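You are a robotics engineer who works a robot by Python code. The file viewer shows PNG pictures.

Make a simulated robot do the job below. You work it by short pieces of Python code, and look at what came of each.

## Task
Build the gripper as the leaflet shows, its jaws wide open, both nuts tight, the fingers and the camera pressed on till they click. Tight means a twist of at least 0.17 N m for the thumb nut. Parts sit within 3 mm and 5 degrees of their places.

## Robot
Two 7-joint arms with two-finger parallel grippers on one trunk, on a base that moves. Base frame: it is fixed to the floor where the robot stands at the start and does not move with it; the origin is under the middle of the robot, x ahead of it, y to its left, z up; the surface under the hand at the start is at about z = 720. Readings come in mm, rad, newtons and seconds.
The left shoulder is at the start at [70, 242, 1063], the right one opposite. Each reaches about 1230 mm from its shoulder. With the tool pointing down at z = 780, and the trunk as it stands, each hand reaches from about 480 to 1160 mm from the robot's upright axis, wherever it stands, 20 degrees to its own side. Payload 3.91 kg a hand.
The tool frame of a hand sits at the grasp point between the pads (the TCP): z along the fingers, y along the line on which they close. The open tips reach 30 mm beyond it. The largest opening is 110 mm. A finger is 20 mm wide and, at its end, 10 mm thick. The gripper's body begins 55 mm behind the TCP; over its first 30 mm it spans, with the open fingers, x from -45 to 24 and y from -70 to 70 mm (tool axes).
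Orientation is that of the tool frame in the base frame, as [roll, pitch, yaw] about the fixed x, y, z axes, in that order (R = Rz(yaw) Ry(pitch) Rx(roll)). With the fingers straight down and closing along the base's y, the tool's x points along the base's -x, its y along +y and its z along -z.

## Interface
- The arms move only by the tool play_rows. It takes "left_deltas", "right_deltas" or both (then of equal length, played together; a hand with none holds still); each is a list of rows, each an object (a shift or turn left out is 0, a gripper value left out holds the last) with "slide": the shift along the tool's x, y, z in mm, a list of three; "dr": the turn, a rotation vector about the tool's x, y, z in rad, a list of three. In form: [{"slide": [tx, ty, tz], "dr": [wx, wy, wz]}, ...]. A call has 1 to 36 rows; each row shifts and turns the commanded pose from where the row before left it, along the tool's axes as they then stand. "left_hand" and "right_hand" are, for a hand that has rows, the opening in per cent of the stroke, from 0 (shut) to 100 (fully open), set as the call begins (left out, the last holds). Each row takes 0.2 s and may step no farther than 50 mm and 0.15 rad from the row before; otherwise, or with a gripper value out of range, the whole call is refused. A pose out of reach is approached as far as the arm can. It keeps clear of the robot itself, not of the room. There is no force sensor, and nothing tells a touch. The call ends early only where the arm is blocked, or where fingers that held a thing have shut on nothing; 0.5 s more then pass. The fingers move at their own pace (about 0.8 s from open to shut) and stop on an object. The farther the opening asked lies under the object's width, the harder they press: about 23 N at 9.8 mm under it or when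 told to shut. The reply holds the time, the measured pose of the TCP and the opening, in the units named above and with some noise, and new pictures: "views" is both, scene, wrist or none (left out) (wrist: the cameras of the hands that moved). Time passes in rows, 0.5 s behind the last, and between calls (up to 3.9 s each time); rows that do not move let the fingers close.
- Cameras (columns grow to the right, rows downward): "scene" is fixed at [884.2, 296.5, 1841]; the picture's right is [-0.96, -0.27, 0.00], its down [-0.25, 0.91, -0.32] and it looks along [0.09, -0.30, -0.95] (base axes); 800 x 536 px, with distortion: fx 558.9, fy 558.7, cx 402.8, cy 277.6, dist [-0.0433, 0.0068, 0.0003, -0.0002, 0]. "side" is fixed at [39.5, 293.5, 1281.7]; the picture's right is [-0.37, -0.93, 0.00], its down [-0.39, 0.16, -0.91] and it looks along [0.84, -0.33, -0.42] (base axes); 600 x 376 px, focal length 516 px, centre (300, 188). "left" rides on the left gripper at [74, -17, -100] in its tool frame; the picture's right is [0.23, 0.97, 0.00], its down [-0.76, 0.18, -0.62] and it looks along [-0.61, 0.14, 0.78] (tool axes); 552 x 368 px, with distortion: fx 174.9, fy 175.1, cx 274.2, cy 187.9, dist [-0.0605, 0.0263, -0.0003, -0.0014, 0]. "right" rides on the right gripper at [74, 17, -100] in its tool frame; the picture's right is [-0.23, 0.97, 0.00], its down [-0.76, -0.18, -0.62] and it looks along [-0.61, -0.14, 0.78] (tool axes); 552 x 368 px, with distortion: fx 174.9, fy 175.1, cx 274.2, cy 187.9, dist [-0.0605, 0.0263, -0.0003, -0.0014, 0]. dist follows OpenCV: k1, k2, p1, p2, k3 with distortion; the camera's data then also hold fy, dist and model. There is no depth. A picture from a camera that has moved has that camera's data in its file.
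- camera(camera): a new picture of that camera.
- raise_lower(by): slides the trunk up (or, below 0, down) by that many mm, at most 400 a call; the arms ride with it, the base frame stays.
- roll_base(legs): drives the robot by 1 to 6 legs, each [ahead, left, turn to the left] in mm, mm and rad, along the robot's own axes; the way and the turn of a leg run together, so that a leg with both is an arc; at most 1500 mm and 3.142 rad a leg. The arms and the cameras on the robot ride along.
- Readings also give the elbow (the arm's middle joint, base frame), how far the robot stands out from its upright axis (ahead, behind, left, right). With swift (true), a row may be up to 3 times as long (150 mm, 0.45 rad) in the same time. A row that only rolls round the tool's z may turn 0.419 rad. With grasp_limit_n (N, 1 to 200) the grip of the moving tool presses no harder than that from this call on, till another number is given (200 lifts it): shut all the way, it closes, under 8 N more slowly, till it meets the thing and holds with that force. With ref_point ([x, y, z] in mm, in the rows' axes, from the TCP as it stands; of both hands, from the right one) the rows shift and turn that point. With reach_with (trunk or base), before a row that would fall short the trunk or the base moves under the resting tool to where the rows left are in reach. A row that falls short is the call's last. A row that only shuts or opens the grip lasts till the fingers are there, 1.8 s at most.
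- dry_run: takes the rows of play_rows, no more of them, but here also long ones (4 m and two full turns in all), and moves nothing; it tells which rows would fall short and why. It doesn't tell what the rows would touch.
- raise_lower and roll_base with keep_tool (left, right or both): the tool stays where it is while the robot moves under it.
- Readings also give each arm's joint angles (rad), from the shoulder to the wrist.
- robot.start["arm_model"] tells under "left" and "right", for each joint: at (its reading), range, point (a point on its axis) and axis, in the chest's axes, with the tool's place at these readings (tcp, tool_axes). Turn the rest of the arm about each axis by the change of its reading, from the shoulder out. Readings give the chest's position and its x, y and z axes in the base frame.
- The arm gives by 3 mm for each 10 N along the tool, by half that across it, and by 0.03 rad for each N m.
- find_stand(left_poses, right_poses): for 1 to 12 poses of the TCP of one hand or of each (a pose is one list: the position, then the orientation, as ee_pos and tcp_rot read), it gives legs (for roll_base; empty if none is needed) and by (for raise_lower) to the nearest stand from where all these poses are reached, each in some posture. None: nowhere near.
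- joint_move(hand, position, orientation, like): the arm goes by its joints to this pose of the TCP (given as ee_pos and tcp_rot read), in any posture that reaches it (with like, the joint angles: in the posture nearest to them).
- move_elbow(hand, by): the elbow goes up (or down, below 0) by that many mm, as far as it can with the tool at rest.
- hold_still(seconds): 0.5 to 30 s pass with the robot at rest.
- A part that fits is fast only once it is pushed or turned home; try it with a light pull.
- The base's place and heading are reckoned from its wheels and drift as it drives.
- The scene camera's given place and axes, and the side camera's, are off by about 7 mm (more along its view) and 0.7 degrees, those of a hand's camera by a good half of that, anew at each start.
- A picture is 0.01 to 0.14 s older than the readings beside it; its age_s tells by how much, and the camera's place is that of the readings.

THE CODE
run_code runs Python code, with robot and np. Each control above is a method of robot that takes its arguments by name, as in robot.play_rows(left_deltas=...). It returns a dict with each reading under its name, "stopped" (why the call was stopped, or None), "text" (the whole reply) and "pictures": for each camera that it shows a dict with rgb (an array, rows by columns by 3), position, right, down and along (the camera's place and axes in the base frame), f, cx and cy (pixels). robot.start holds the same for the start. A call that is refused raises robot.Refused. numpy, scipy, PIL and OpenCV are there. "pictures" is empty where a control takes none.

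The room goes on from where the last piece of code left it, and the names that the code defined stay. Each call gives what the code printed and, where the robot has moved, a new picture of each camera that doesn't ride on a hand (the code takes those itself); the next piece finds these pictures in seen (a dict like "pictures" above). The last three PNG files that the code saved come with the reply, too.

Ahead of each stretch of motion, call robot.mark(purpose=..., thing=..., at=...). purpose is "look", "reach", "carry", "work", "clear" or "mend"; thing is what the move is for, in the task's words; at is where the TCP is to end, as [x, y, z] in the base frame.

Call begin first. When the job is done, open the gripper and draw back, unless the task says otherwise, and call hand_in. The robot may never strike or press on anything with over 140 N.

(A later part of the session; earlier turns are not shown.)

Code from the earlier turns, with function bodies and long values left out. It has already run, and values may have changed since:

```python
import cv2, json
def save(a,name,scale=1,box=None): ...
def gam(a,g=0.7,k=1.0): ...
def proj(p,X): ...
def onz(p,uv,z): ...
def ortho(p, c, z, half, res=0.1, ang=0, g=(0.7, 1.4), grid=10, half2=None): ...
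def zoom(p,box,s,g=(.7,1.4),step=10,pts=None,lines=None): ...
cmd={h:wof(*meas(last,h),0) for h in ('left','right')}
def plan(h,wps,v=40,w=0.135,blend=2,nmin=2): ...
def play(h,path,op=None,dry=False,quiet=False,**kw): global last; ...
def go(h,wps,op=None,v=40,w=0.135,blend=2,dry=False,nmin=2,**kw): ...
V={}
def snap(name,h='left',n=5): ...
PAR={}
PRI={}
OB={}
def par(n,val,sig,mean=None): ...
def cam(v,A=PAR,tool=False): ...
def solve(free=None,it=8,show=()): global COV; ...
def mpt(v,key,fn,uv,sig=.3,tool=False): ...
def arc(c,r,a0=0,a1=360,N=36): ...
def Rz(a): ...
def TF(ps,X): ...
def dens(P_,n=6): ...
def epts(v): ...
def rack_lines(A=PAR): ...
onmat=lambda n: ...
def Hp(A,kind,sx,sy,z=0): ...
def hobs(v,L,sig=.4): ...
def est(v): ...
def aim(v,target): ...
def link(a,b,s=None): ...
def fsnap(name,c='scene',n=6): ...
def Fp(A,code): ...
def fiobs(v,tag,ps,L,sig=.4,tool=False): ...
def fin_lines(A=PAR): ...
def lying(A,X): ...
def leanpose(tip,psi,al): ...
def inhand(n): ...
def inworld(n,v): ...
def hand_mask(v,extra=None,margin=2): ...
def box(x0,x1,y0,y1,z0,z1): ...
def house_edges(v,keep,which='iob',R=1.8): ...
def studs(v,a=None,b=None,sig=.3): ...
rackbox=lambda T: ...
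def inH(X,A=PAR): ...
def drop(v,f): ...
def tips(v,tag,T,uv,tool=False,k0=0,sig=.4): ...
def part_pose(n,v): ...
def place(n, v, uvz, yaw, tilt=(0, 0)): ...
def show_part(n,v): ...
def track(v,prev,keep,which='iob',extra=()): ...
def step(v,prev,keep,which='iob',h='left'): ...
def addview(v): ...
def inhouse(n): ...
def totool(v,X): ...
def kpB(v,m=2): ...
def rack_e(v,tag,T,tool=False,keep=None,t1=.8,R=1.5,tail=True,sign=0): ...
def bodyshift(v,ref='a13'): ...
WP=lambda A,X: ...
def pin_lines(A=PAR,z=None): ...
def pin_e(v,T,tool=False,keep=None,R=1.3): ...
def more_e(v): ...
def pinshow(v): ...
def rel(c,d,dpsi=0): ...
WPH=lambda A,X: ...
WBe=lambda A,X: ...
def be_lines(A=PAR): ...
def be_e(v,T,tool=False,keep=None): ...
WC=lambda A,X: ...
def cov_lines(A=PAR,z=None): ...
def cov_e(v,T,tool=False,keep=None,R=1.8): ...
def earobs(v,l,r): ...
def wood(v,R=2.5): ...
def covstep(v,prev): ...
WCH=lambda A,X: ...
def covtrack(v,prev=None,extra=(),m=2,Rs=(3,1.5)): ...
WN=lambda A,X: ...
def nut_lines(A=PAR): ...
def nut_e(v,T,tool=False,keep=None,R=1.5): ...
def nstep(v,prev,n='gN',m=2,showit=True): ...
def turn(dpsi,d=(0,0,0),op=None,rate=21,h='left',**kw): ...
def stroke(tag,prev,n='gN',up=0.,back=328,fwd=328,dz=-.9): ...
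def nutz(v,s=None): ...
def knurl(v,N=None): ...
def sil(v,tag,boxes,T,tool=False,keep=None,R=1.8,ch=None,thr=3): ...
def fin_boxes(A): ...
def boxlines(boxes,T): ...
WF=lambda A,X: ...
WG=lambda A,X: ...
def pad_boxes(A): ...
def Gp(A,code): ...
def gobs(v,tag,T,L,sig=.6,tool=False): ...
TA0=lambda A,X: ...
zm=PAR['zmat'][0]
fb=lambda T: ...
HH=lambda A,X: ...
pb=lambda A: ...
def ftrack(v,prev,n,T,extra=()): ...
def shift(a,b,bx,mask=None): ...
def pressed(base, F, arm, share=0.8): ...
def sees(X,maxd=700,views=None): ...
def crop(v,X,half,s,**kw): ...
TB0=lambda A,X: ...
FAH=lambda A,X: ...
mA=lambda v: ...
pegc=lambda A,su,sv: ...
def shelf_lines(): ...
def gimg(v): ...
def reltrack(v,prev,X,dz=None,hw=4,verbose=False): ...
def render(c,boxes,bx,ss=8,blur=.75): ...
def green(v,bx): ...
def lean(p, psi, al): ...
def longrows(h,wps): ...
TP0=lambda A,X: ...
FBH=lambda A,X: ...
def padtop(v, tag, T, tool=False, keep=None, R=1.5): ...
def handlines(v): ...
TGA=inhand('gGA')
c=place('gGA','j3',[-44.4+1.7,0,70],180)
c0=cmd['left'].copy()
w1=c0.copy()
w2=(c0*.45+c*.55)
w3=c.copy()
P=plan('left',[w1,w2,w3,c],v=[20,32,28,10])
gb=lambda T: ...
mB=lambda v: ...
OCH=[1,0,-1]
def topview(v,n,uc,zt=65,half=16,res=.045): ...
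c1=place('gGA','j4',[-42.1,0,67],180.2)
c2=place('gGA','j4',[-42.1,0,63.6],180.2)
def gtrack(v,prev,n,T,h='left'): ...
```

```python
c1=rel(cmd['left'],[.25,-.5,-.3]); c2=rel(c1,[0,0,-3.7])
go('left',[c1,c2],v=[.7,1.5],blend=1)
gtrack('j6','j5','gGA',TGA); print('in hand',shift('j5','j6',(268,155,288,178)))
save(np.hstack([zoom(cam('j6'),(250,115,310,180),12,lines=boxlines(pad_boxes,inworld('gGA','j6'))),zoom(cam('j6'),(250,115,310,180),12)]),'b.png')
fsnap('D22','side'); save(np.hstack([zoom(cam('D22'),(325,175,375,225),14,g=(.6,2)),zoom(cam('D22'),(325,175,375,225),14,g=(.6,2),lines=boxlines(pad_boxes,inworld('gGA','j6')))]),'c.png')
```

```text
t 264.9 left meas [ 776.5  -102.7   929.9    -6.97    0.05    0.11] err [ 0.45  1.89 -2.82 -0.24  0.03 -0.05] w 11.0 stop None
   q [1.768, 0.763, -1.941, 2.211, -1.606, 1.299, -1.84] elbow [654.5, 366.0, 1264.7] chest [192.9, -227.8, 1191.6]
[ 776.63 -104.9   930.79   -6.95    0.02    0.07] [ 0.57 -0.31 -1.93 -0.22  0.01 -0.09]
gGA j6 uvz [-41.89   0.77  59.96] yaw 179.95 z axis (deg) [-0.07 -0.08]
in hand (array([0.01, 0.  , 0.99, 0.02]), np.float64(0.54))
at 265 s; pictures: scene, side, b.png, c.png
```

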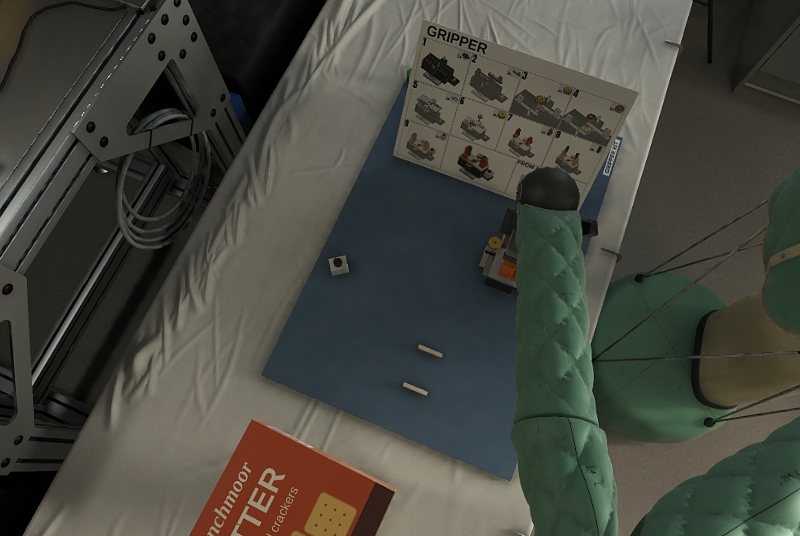

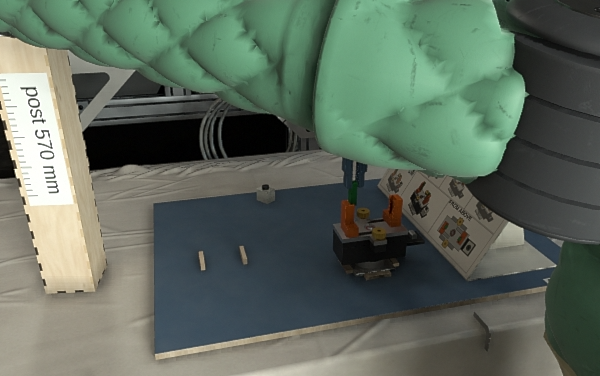

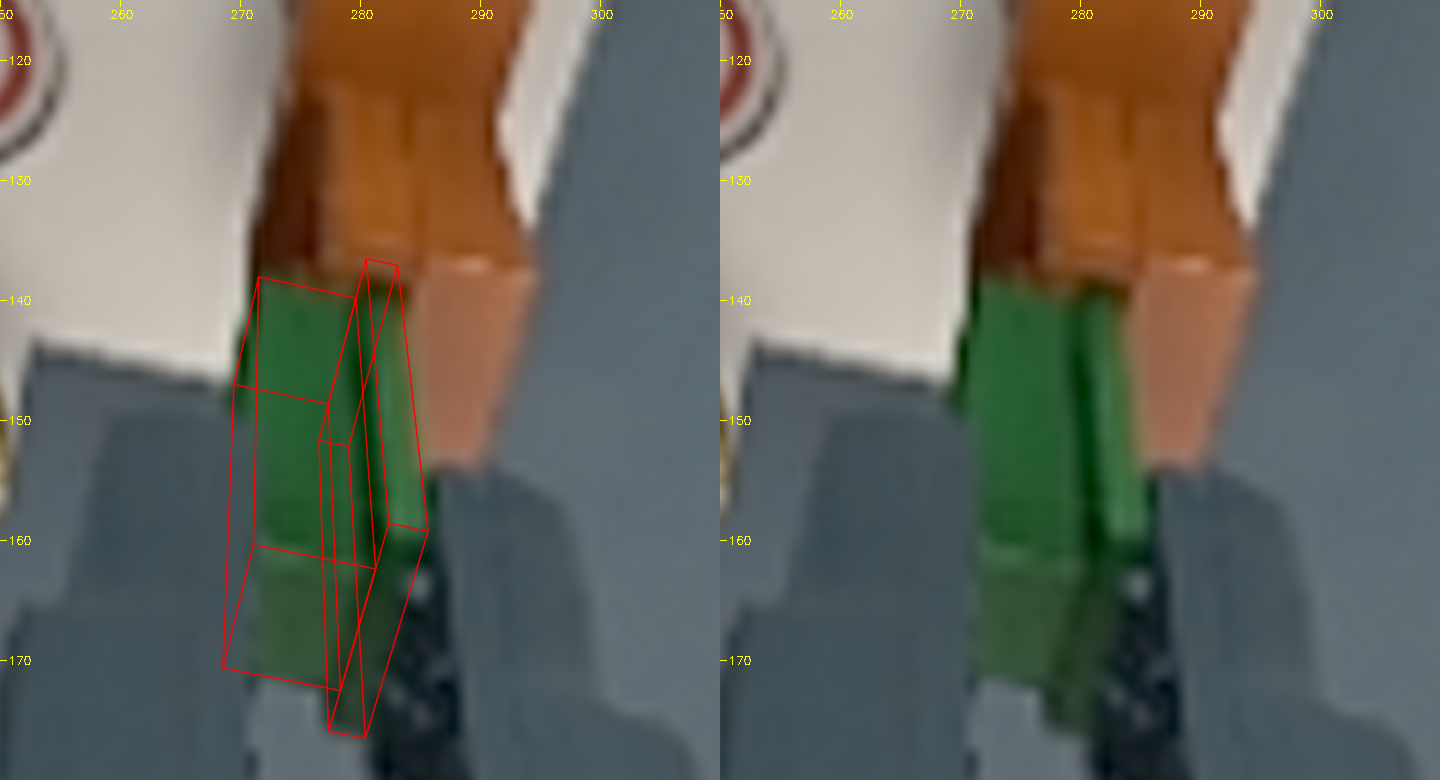

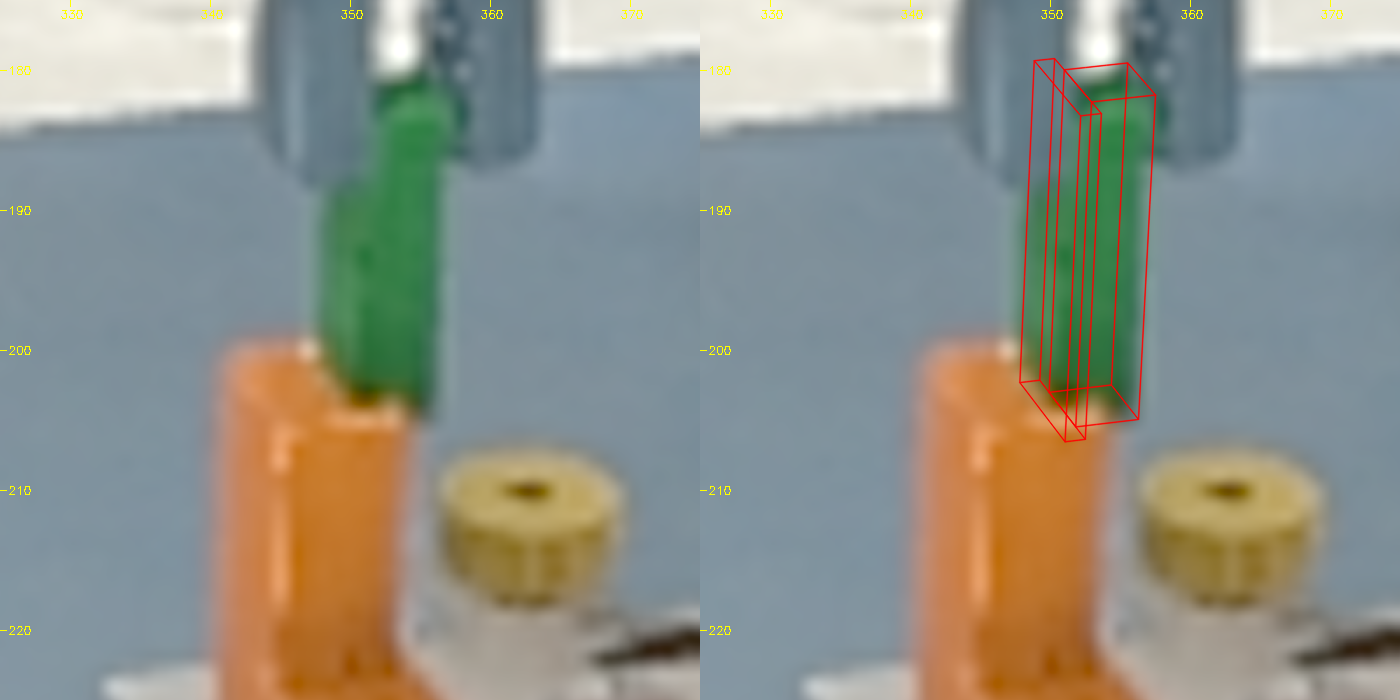

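```python
c1=rel(cmd['left'],[-.5,-.4,-6]); c2=rel(cmd['left'],[-.9,-.4,-(59.96-27.2)])
go('left',[c1,c2],v=[3,6])
gtrack('j7','j6','gGA',TGA); print('in hand',shift('j5','j7',(270,160,284,178)))
save(np.hstack([zoom(cam('j7'),(250,115,310,180),12,lines=boxlines(pad_boxes,inworld('gGA','j7'))),zoom(cam('j7'),(250,115,310,180),12)]),'b.png')
fsnap('D23','side'); save(np.hstack([zoom(cam('D23'),(325,185,375,240),14,g=(.6,2)),zoom(cam('D23'),(325,185,375,240),14,g=(.6,2),lines=boxlines(pad_boxes,inworld('gGA','j7')))]),'c.png')
```

```text
t 267.2 left meas [ 776.2  -103.1   897.3    -6.97    0.15   -0.02] err [ 0.44  0.55 -2.66 -0.24  0.13 -0.17] w 11.0 stop None
   q [1.723, 0.757, -1.96, 2.203, -1.663, 1.274, -1.831] elbow [662.2, 367.1, 1243.2] chest [192.8, -227.9, 1191.6]
[ 775.54 -104.18  898.6    -6.97    0.08   -0.05] [-0.23 -0.52 -1.35 -0.24  0.07 -0.2 ]
gGA j7 uvz [-42.57  -0.27  27.78] yaw 179.93 z axis (deg) [ 0.   -0.19]
in hand (array([0.03, 0.09, 1.04, 0.7 ]), np.float64(1.92))
at 267 s; pictures: scene, side, b.png, c.png
```

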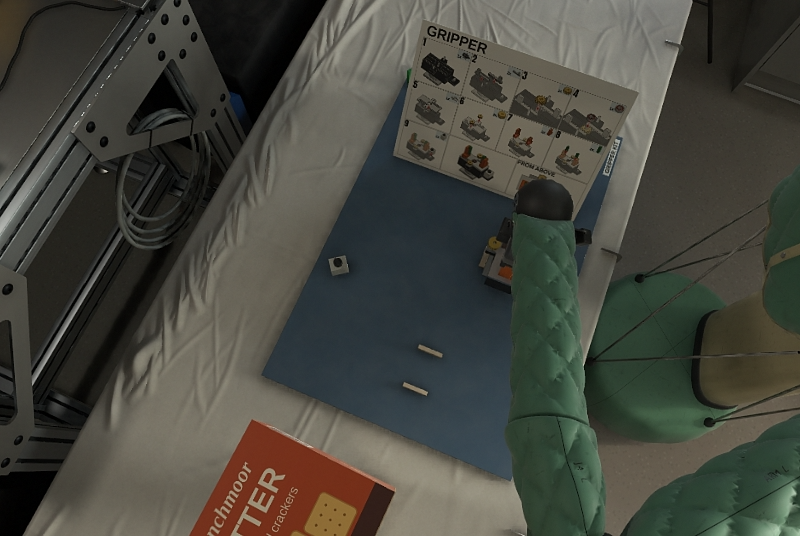

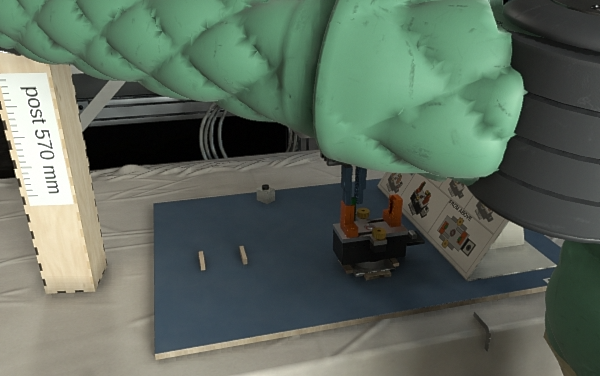

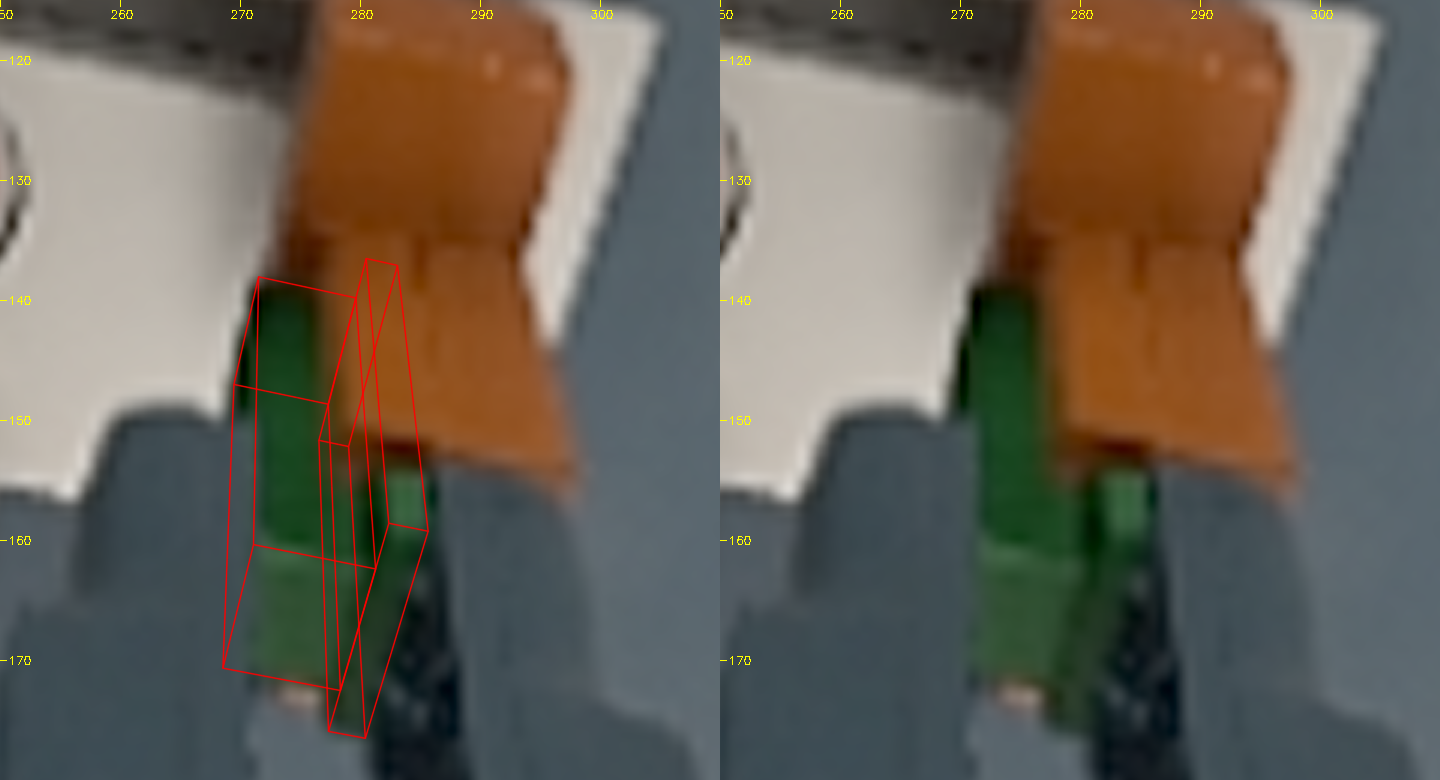

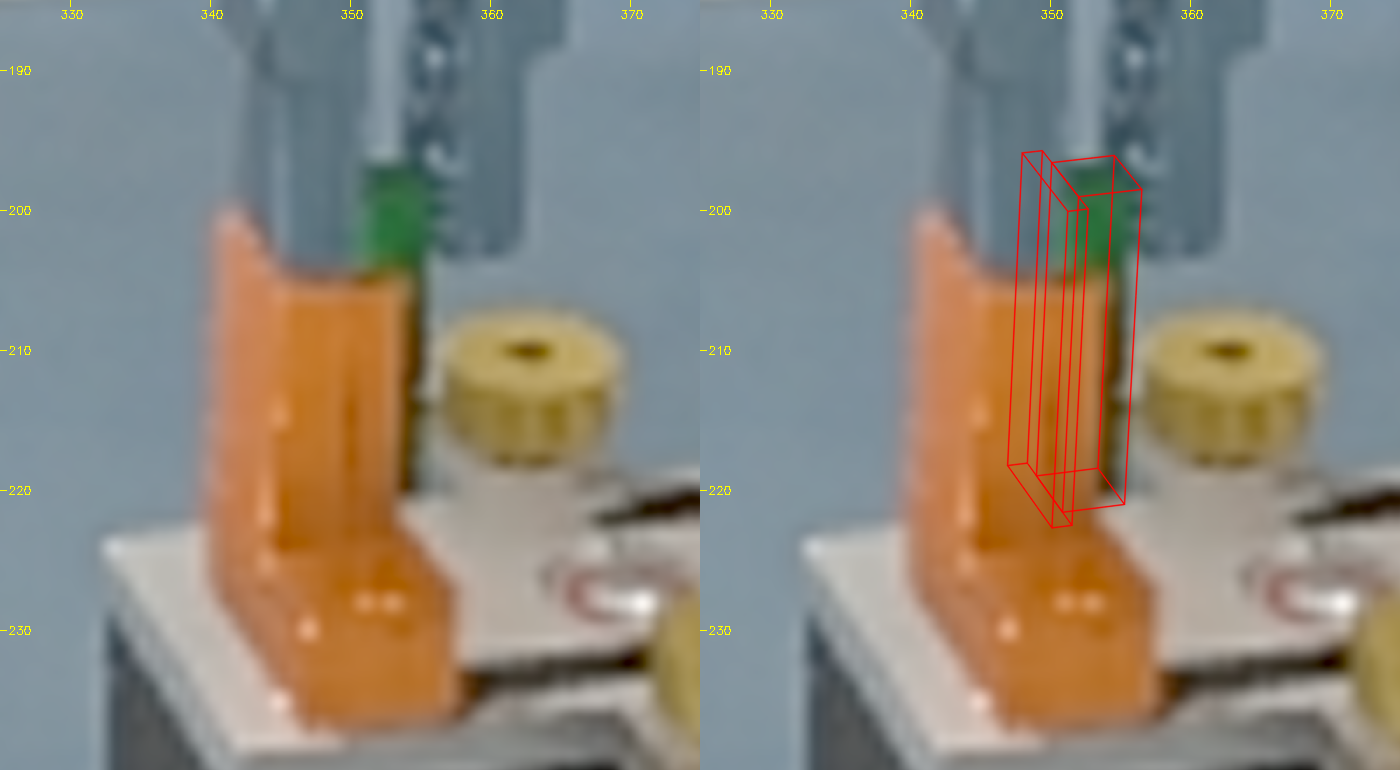

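```python
c=rel(cmd['left'],[0,0,.6]); robot.mark(purpose='clear',thing='first pad',at=[float(c[0]),float(c[1]),float(c[2]+30)])
play('left',np.array([c,c]),24)
mG=lambda v,T:[totool(v,T(PAR,b)) for b in pad_boxes(PAR)]
par('padAH',[-42.6,-.2,27.6,180,0,0],[.6,.4,3,1,.5,.5]); GAH=lambda A,X:TF(A['H'],TF(A['padAH'],X))
snap('j8'); addview('j8'); covtrack('j8','j7',gb(TGA)+mA('j8')+mB('j8')); print(est('j8'),est('j8')-cmd['left']); print('pad shift px',shift('j7','j8',(272,156,283,177)))
save(np.hstack([zoom(cam('j8'),(250,115,310,185),12,lines=boxlines(pad_boxes,GAH)),zoom(cam('j8'),(250,115,310,185),12)]),'b.png')
XC=[1105,-45,750]; print(sees(XC,400))
ims=[crop(v,XC,30,11,g=(.7,1.4)) for v in ['i1','i2','S5','a4']]
save(np.vstack([np.hstack(ims[:2]),np.hstack(ims[2:])]),'a.png')
```

```text
t 267.9 left meas [ 776.   -103.1   897.2    -7.08    0.16    0.1 ] err [ 0.24  0.55 -3.36 -0.36  0.15 -0.06] w 24.0 stop None
   q [1.723, 0.756, -1.96, 2.203, -1.662, 1.276, -1.831] elbow [661.9, 363.7, 1242.1] chest [192.9, -227.8, 1191.6]
[ 775.46 -104.12  898.54   -7.01    0.12    0.05] [-0.3  -0.47 -2.02 -0.29  0.11 -0.11]
pad shift px (array([-0.54,  0.45,  0.82, -1.9 ]), np.float64(6.28))
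[('e1', array([382., 198.]), 208), ('e2', array([389., 208.]), 197), ('e3', array([389., 208.]), 197), ('g6', array([478., 182.]), 394), ('g7b', array([480., 182.]), 393), ('g8b', array([480., 183.]), 393), ('g9b', array([480., 183.]), 392), ('i1', array([376., 193.]), 271), ('i2', array([391., 218.]), 243), ('i3', array([392., 218.]), 243)]
at 268 s; pictures: scene, side, b.png, a.png
```

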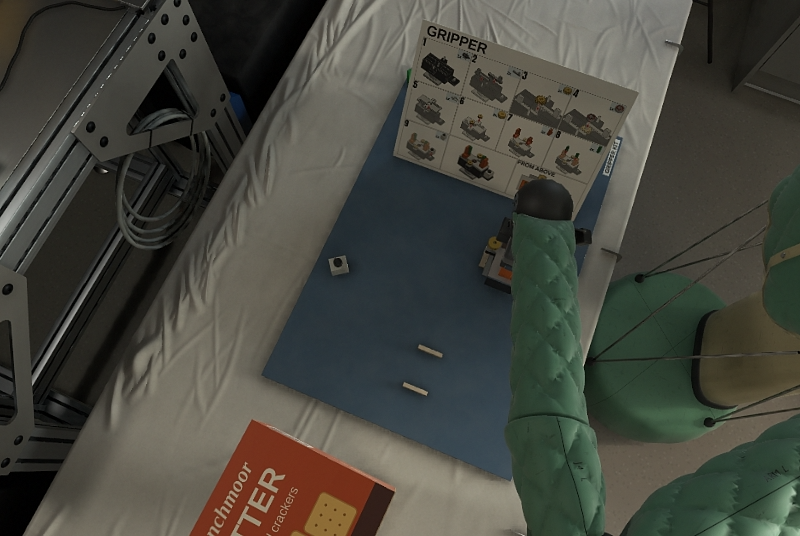

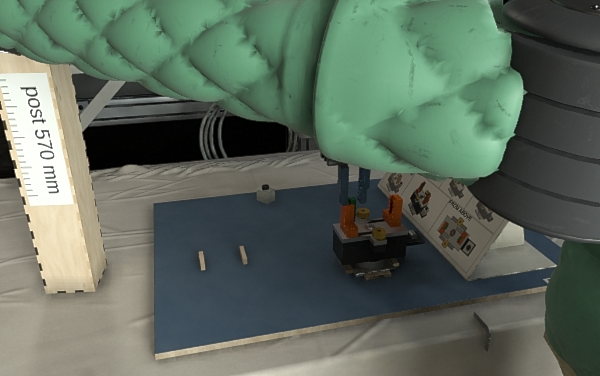

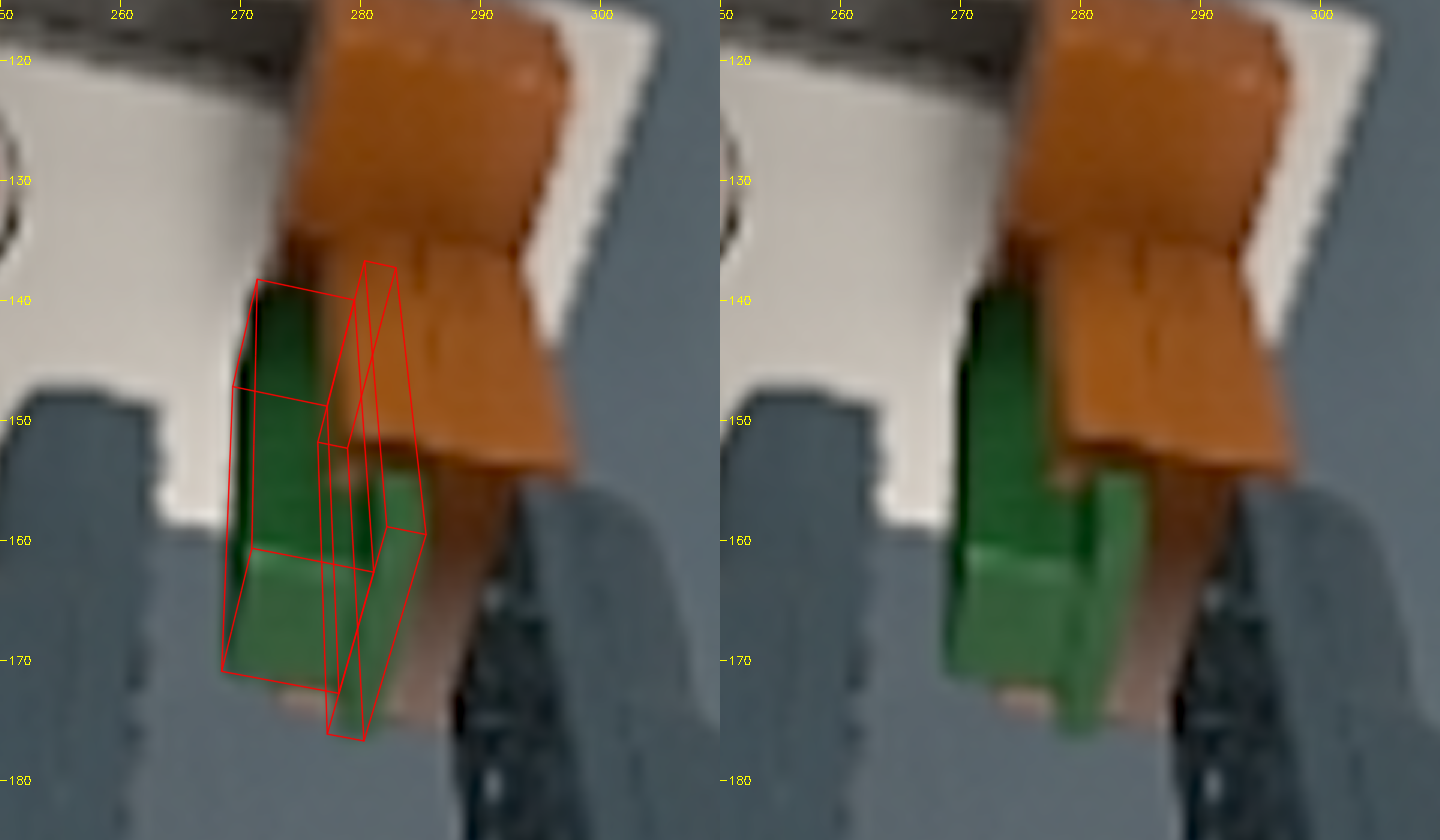

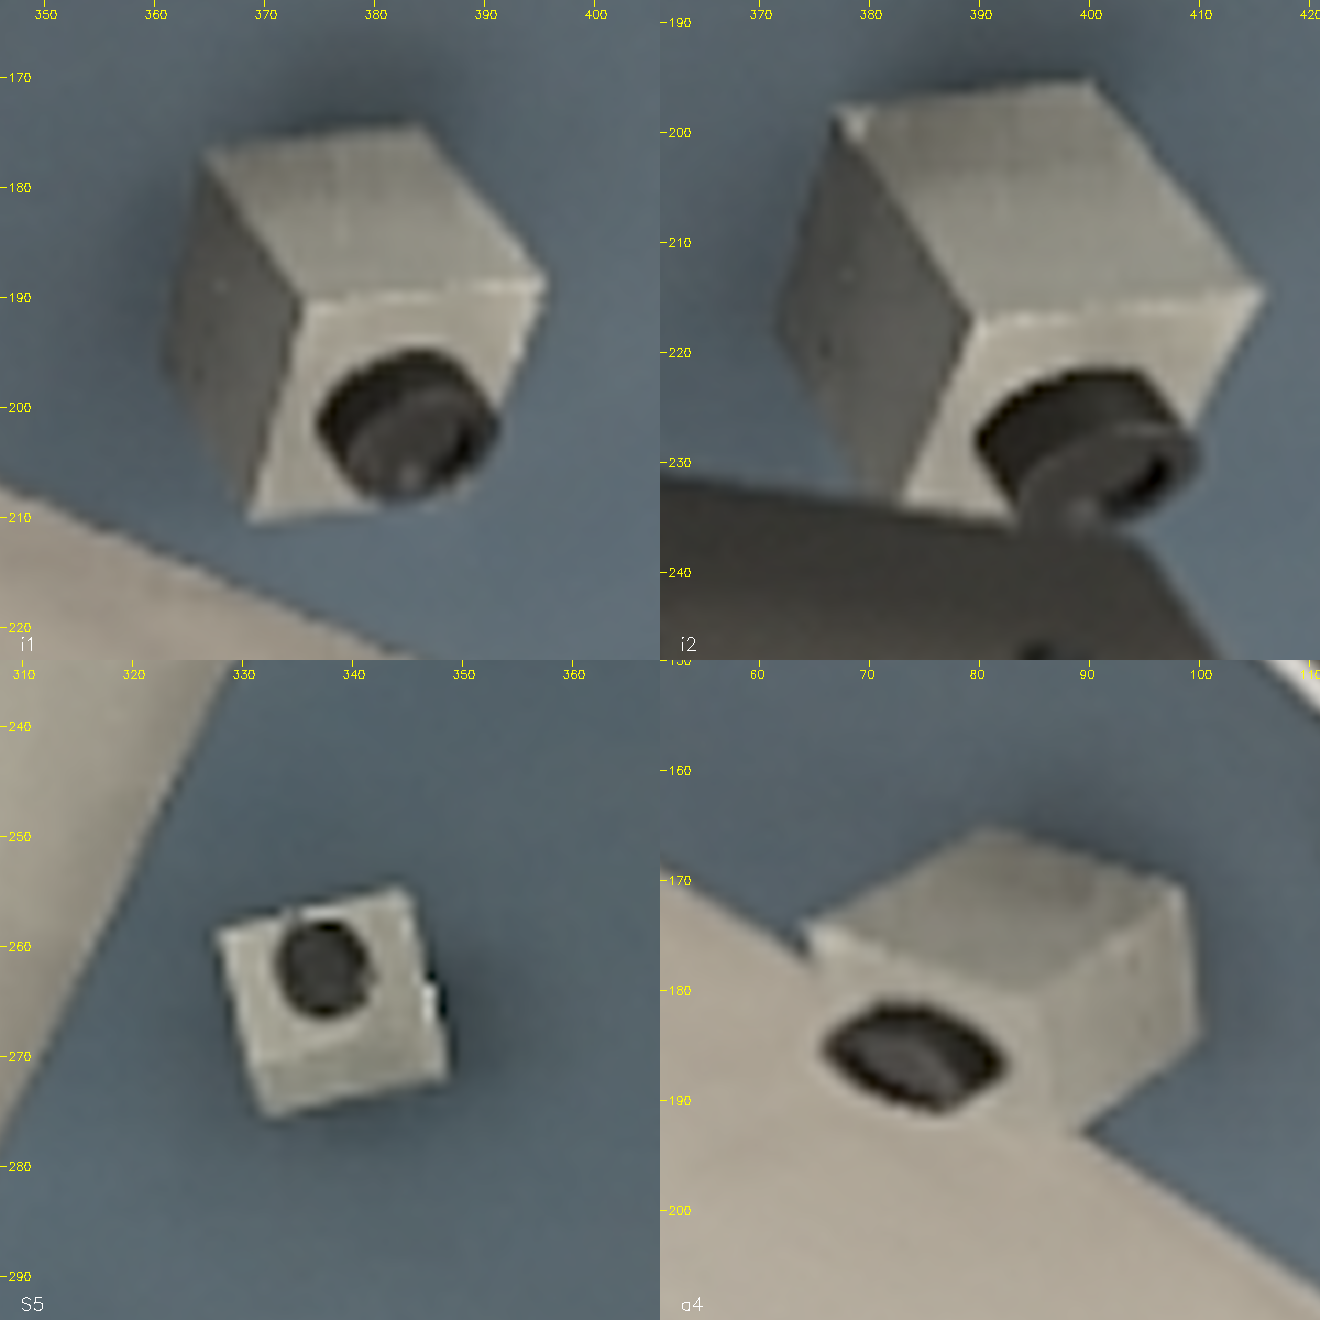

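```python
P4=[np.ravel(onz(cam('S5'),q,zm+30)) for q in [(327.6,259),(345,254.6),(347.6,267),(330.6,271.3)]]; print(P4)
ctr=np.mean(P4,0); d=P4[3]-P4[0]; hd0=np.degrees(np.arctan2(d[1],d[0])); print(ctr,hd0,np.linalg.norm(d),np.linalg.norm(P4[1]-P4[0]))
par('kd',[13.5,17.5,30],[2,2,5]); par('cam0',[ctr[0],ctr[1],hd0],[5,5,10]); TK0=lambda A,X:TF(onmat('cam0')(A),X)
def cam_boxes(A): a,b,h=A['kd']; return [box(-a,a,-b,b,0,h)]
def kobs(v,T,L,tool=False,sig=.45):
    C=cam_boxes(PAR)[0]; q=proj(cam(v,PAR,tool),T(PAR,C))
    for top,uv in L:
        idx=[i for i in range(8) if i%2==top]; i=idx[np.linalg.norm(q[idx]-uv,axis=1).argmin()]; mpt(v,('k',i),lambda A,i=i:T(A,cam_boxes(A)[0][i]),uv,sig,tool)
kobs('S5',TK0,[(1,(327.6,259)),(1,(345,254.6)),(0,(332,275.8)),(0,(348.8,271.6))])
kobs('i1',TK0,[(0,(364.4,176.5)),(0,(384.3,174.2)),(1,(396,188.3)),(1,(373.6,190.6)),(1,(368.4,210.6)),(0,(360.7,196))])
kobs('i2',TK0,[(0,(376.5,197.7)),(0,(400.2,195.2)),(1,(416.3,214.4)),(1,(389.5,217.2)),(0,(371.3,217.6))])
kobs('a4',TK0,[(0,(81,165)),(0,(98.7,170.7)),(0,(100.3,184.5)),(1,(63.8,173.8))])
solve(free=['kd','cam0'],show=['kd','cam0'])
par('lens',[0,0,8,7],[3,3,2,4])
def lens_lines(T): x,y,r,hl=PAR['lens']; h=PAR['kd'][2]; return [T(PAR,arc([x,y,h],r)),T(PAR,arc([x,y,h+hl],r))]
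XC=TK0(PAR,np.array([0,0,15.]))
ims=[crop(v,XC,26,9,g=(.7,1.4),lines=boxlines(cam_boxes,TK0)+lens_lines(TK0)) for v in ['i1','i2','S5','a4','e1','g9b']]
save(np.vstack([np.hstack(ims[:3]),np.hstack(ims[3:])]),'a.png')
for X in ([700,-320,780],[850,-340,790],[1000,-365,800]): print(sees(X,330))
```

```text
[array([1127.15,  -45.79,  761.24]), array([1095.88,  -64.54,  761.24]), array([1082.78,  -40.32,  761.24]), array([1113.14,  -22.2 ,  761.24])]
[1104.74  -43.21  761.24] 120.70935266794885 27.435278394870338 36.45932552858805
kd [13.62 17.82 30.77] +- [0.15 0.23 0.28]
cam0 [1105.32  -42.86  119.73] +- [0.21 0.21 0.5 ]
[('f5', array([437., 156.]), 271), ('f6', array([438., 158.]), 269), ('f7', array([438., 158.]), 269), ('f11b', array([473., 106.]), 252), ('f12b', array([471., 106.]), 252), ('f12d', array([ 90., 128.]), 256), ('f12e', array([134., 186.]), 277), ('f13', array([134., 186.]), 277), ('g7b', array([139., 202.]), 300), ('j5', array([83., 23.]), 329), ('j6', array([80., 23.]), 326), ('j7', array([42., 14.]), 302), ('j8', array([42., 15.]), 302)]
[('c1', array([537., 230.]), 274), ('g10d', array([10., 48.]), 239), ('g10e', array([ 88., 159.]), 265), ('g11', array([ 89., 160.]), 265)]
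[]
at 268 s; pictures: a.png
```

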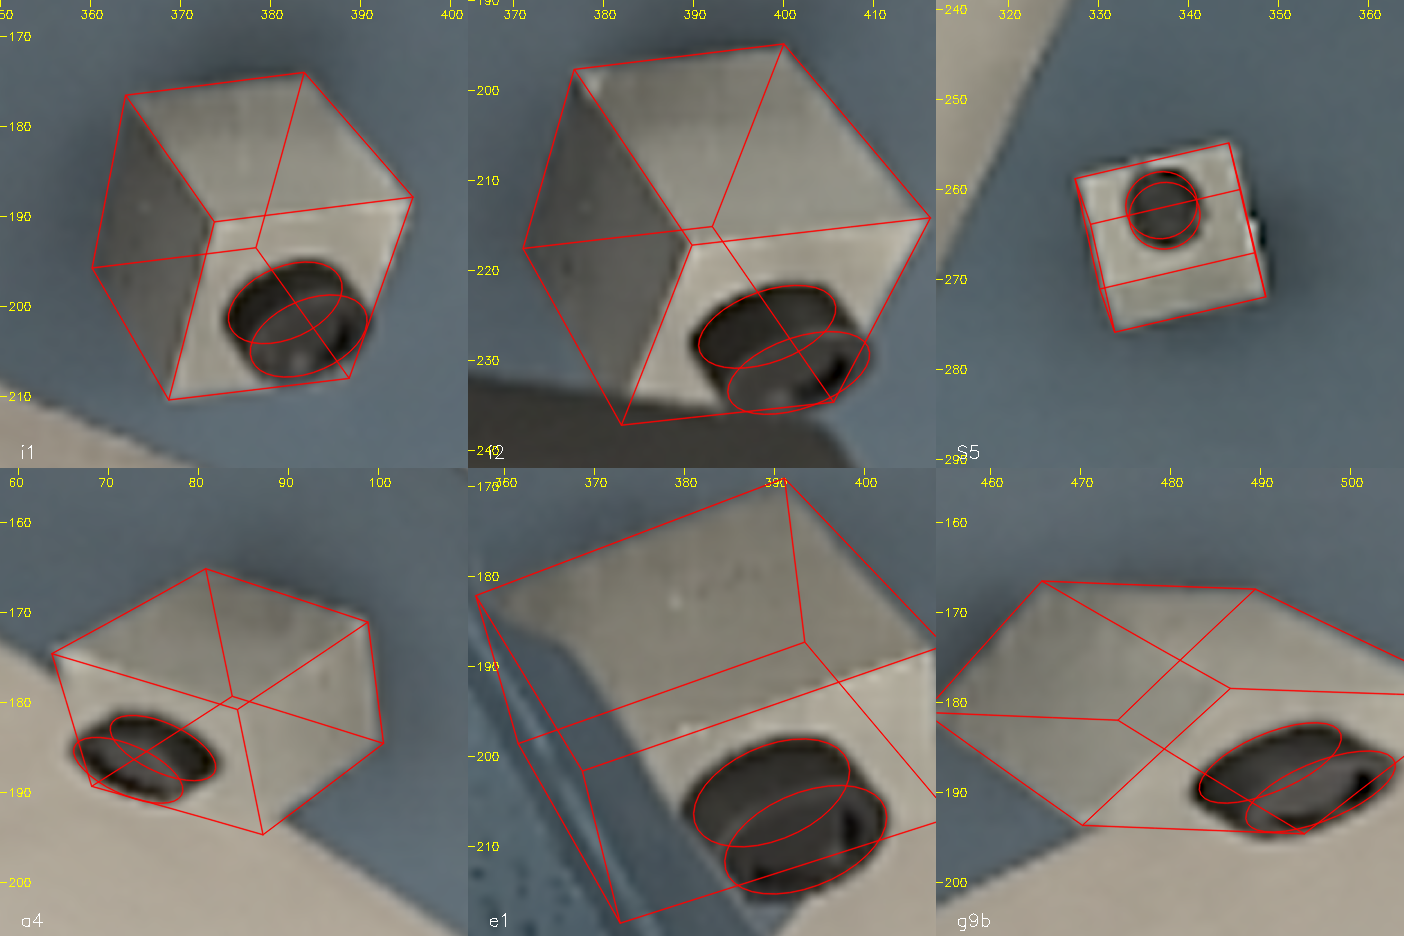

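```python
L0=np.array([1077,-332,731.]); Lx=np.array([654,-283,731.])-L0; Ly=np.array([1056,-480,995.])-L0; LW,LH=np.linalg.norm(Lx),np.linalg.norm(Ly); Lx/=LW; Ly/=LH
def leaf(v,x0,x1,y0,y1,res=.15):
    U,W_=np.meshgrid(np.arange(x0,x1,res),np.arange(y1,y0,-res)); X=L0+U.reshape(-1,1)*Lx+W_.reshape(-1,1)*Ly; uv=proj(cam(v),X).astype(np.float32)
    im=gam(cv2.remap(V[v]['f32'].astype(np.float32),uv[:,0].reshape(U.shape),uv[:,1].reshape(U.shape),cv2.INTER_CUBIC),.8,1.3); cv2.putText(im,v,(10,20),0,.6,(255,0,0),1); return im
print(sees(L0+350*Lx+40*Ly,330)); print(sees(L0+200*Lx+45*Ly,400)); print(sees(L0+70*Lx+45*Ly,450))
ims=[leaf(v,270,420,0,90,.21) for v in ['f11b','f12d','f6','g10e']]
save(np.vstack([np.hstack(ims[:2]),np.hstack(ims[2:])]),'a.png')
ims=[leaf(v,135,270,0,95,.19) for v in ['g10d','g10e']]+[leaf(v,0,135,0,95,.19) for v in ['g10e','g10d']]
save(np.vstack([np.hstack(ims[:2]),np.hstack(ims[2:])]),'b.png')
```

```text
[('c1', array([374., 212.]), 200), ('c2', array([381., 223.]), 192), ('c3', array([381., 223.]), 191), ('f5', array([431., 129.]), 266), ('f6', array([433., 131.]), 263), ('f7', array([433., 131.]), 263), ('f11b', array([455.,  76.]), 247), ('f12b', array([454.,  77.]), 248), ('f12d', array([125., 146.]), 265), ('f12e', array([162., 190.]), 284), ('f13', array([162., 191.]), 284), ('j7', array([92., 59.]), 308), ('j8', array([92., 59.]), 308)]
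[('right0', array([276., 126.]), 380), ('g10a', array([384., 211.]), 304), ('g10d', array([69., 91.]), 259), ('g10e', array([120., 170.]), 283), ('g11', array([121., 171.]), 283), ('j4', array([143., 159.]), 390), ('j5', array([142., 161.]), 386), ('j6', array([141., 162.]), 383), ('j7', array([129., 173.]), 362), ('j8', array([129., 173.]), 362)]
[('right0', array([281., 177.]), 439), ('c4', array([415., 238.]), 404), ('c5', array([415., 242.]), 400), ('c6', array([415., 243.]), 399), ('c7', array([419., 244.]), 398), ('c8', array([419., 245.]), 398), ('d3', array([415., 240.]), 401), ('d4', array([419., 243.]), 399), ('d5', array([419., 245.]), 398), ('d6', array([419., 245.]), 399), ('f3', array([431., 232.]), 436), ('f4', array([433., 235.]), 433), ('f9a', array([428., 242.]), 432), ('f10a', array([430., 243.]), 431), ('f11a', array([428., 243.]), 431), ('f12a', array([428., 242.]), 432), ('g10a', array([493., 174.]), 348), ('g10d', array([ 63., 180.]), 347)]
at 268 s; pictures: a.png, b.png
```

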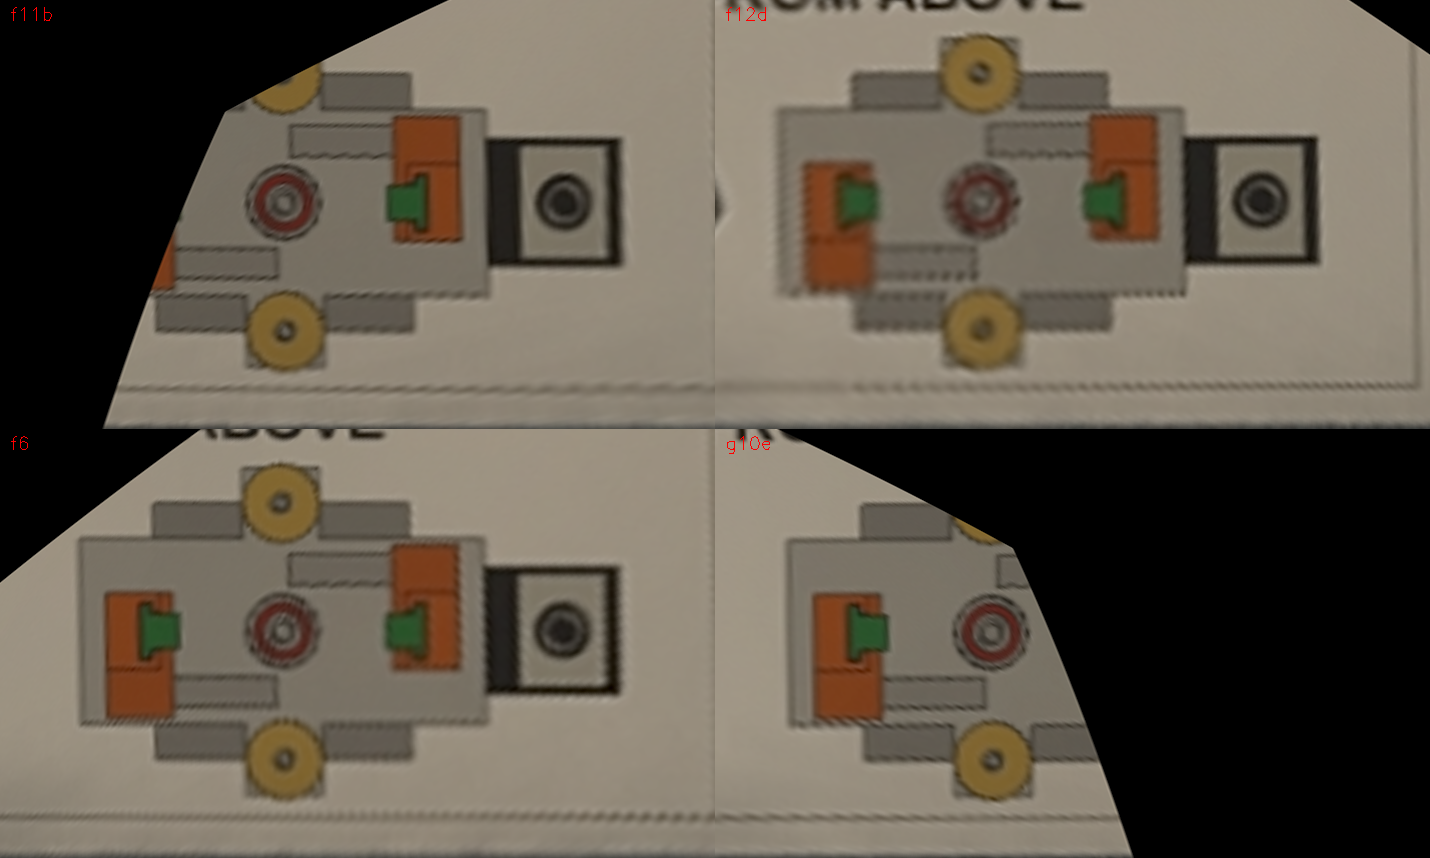

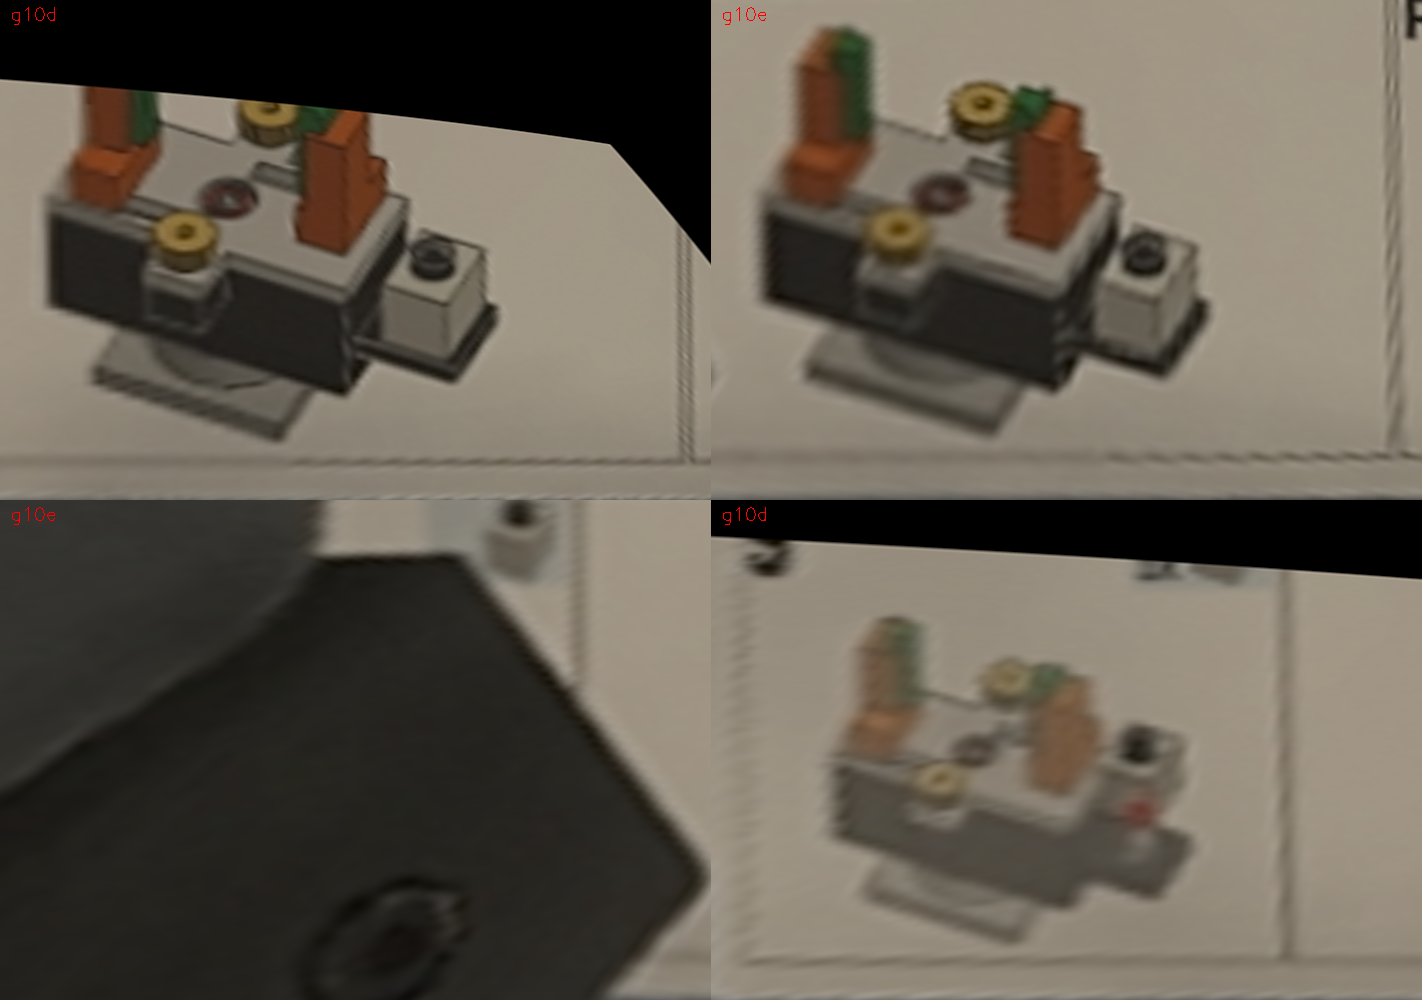

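```python
def tiplines(v):
    w=V[v]['w']+2*PAR['fw'][1]; x=PAR['fw'][0]
    return [dens([(x,s*w/2,-40),(x,s*w/2,30),(-x,s*w/2,30),(-x,s*w/2,-40)]) for s in (1,-1)]
ct=cam('r2',tool=True)
save(np.vstack([np.hstack([zoom(ct,(170,155,230,205),12),zoom(ct,(330,128,390,178),12)]),np.hstack([zoom(ct,(170,155,230,205),12,lines=tiplines('r2')),zoom(ct,(330,128,390,178),12,lines=tiplines('r2'))])]),'a.png')
print([(k,OB[k].get('uv')) for k in OB if k[0] in ('right0','right1')])
print([(k,OB[k].get('uv')) for k in OB if k[0] in ('left1',) and isinstance(k[1],tuple)])
ct=cam('left1',tool=True); q=proj(ct,np.array([[0,-55,25],[0,55,25.]])).round().astype(int)
save(np.hstack([zoom(ct,(int(a-30),int(b-22),int(a+30),int(b+28)),12,lines=tiplines('left1')) for a,b in q]),'b.png')
print({k:PAR[k] for k in PAR if k.startswith('p_')}); print(PRI['exright'])
```

```text
[(('right0', ('H', 'i', 1, -1, 0)), array([[349.2,  18.4]])), (('right0', ('H', 'i', 1, 1, 0)), array([[344.6,  60.7]])), (('right0', ('H', 'i', -1, 1, 0)), array([[423.7,  50.2]])), (('right0', ('H', 'i', -1, -1, 0)), array([[441.9,   2. ]])), (('right0', ('H', 'b', 1, -1, 0)), array([[375.3,  28.3]])), (('right0', ('H', 'b', 1, 1, 0)), array([[372.4,  45.6]])), (('right0', ('H', 'b', -1, -1, 0)), array([[403.9,  23. ]])), (('right0', ('H', 'b', -1, 1, 0)), array([[398.9,  42.7]])), (('right0', 'shaft'), array([[390.2,  34.6]])), (('right0', 'bearing'), array([[412. ,  73.8]])), (('right0', 'ch1'), array([[424.5, 125.2]])), (('right0', 'ch2'), array([[409. , 156.6]])), (('right0', 'nutA'), array([[476.6, 136.5]]))]
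[(('left1', ('fn', -1)), array([[210.4, 137.4]])), (('left1', ('ff', -1)), array([[210.4, 158.7]])), (('left1', ('fne', -1)), array([[167.2, 200.6]])), (('left1', ('ffe', -1)), array([[185. , 203.1]])), (('left1', ('fn', 1)), array([[339.9, 165.2]])), (('left1', ('ff', 1)), array([[331.1, 182. ]])), (('left1', ('fne', 1)), array([[377.8, 232.8]])), (('left1', ('ffe', 1)), array([[350.7, 228.9]])), (('left1', ('H', 'i', 1, -1, 0)), array([[177.8,  13. ]])), (('left1', ('H', 'i', 1, 1, 0)), array([[178.1,  41.2]])), (('left1', ('H', 'i', -1, -1, 0)), array([[234.7,  38.9]])), (('left1', ('H', 'i', -1, 1, 0)), array([[229.8,  62.6]]))]
{'p_bearing': array([844.78, -54.02, 738.86]), 'p_nutA': array([1008.68,  120.35,  746.66]), 'p_nutB': array([819.4 , 152.75, 746.65]), 'p_mc1': array([671.11, 272.1 , 731.23]), 'p_mc2': array([1185.65,  210.4 ,  731.23]), 'p_tailA': array([685.12, 197.85, 741.7 ]), 'p_postA': array([744.02, 197.03, 763.86]), 'p_ch1': array([956.13,  -0.67, 739.87]), 'p_ch2': array([1034.53,  -15.89,  739.88]), 'p_shaft': array([ 771.87, -142.04,  808.55]), 'p_pin': array([ 643.41, -239.57,  741.2 ])}
(array([0., 0., 0., 0., 0., 0.]), array([2.5, 2.5, 2.5, 0.3, 0.3, 0.3]))
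at 268 s; pictures: a.png, b.png
```

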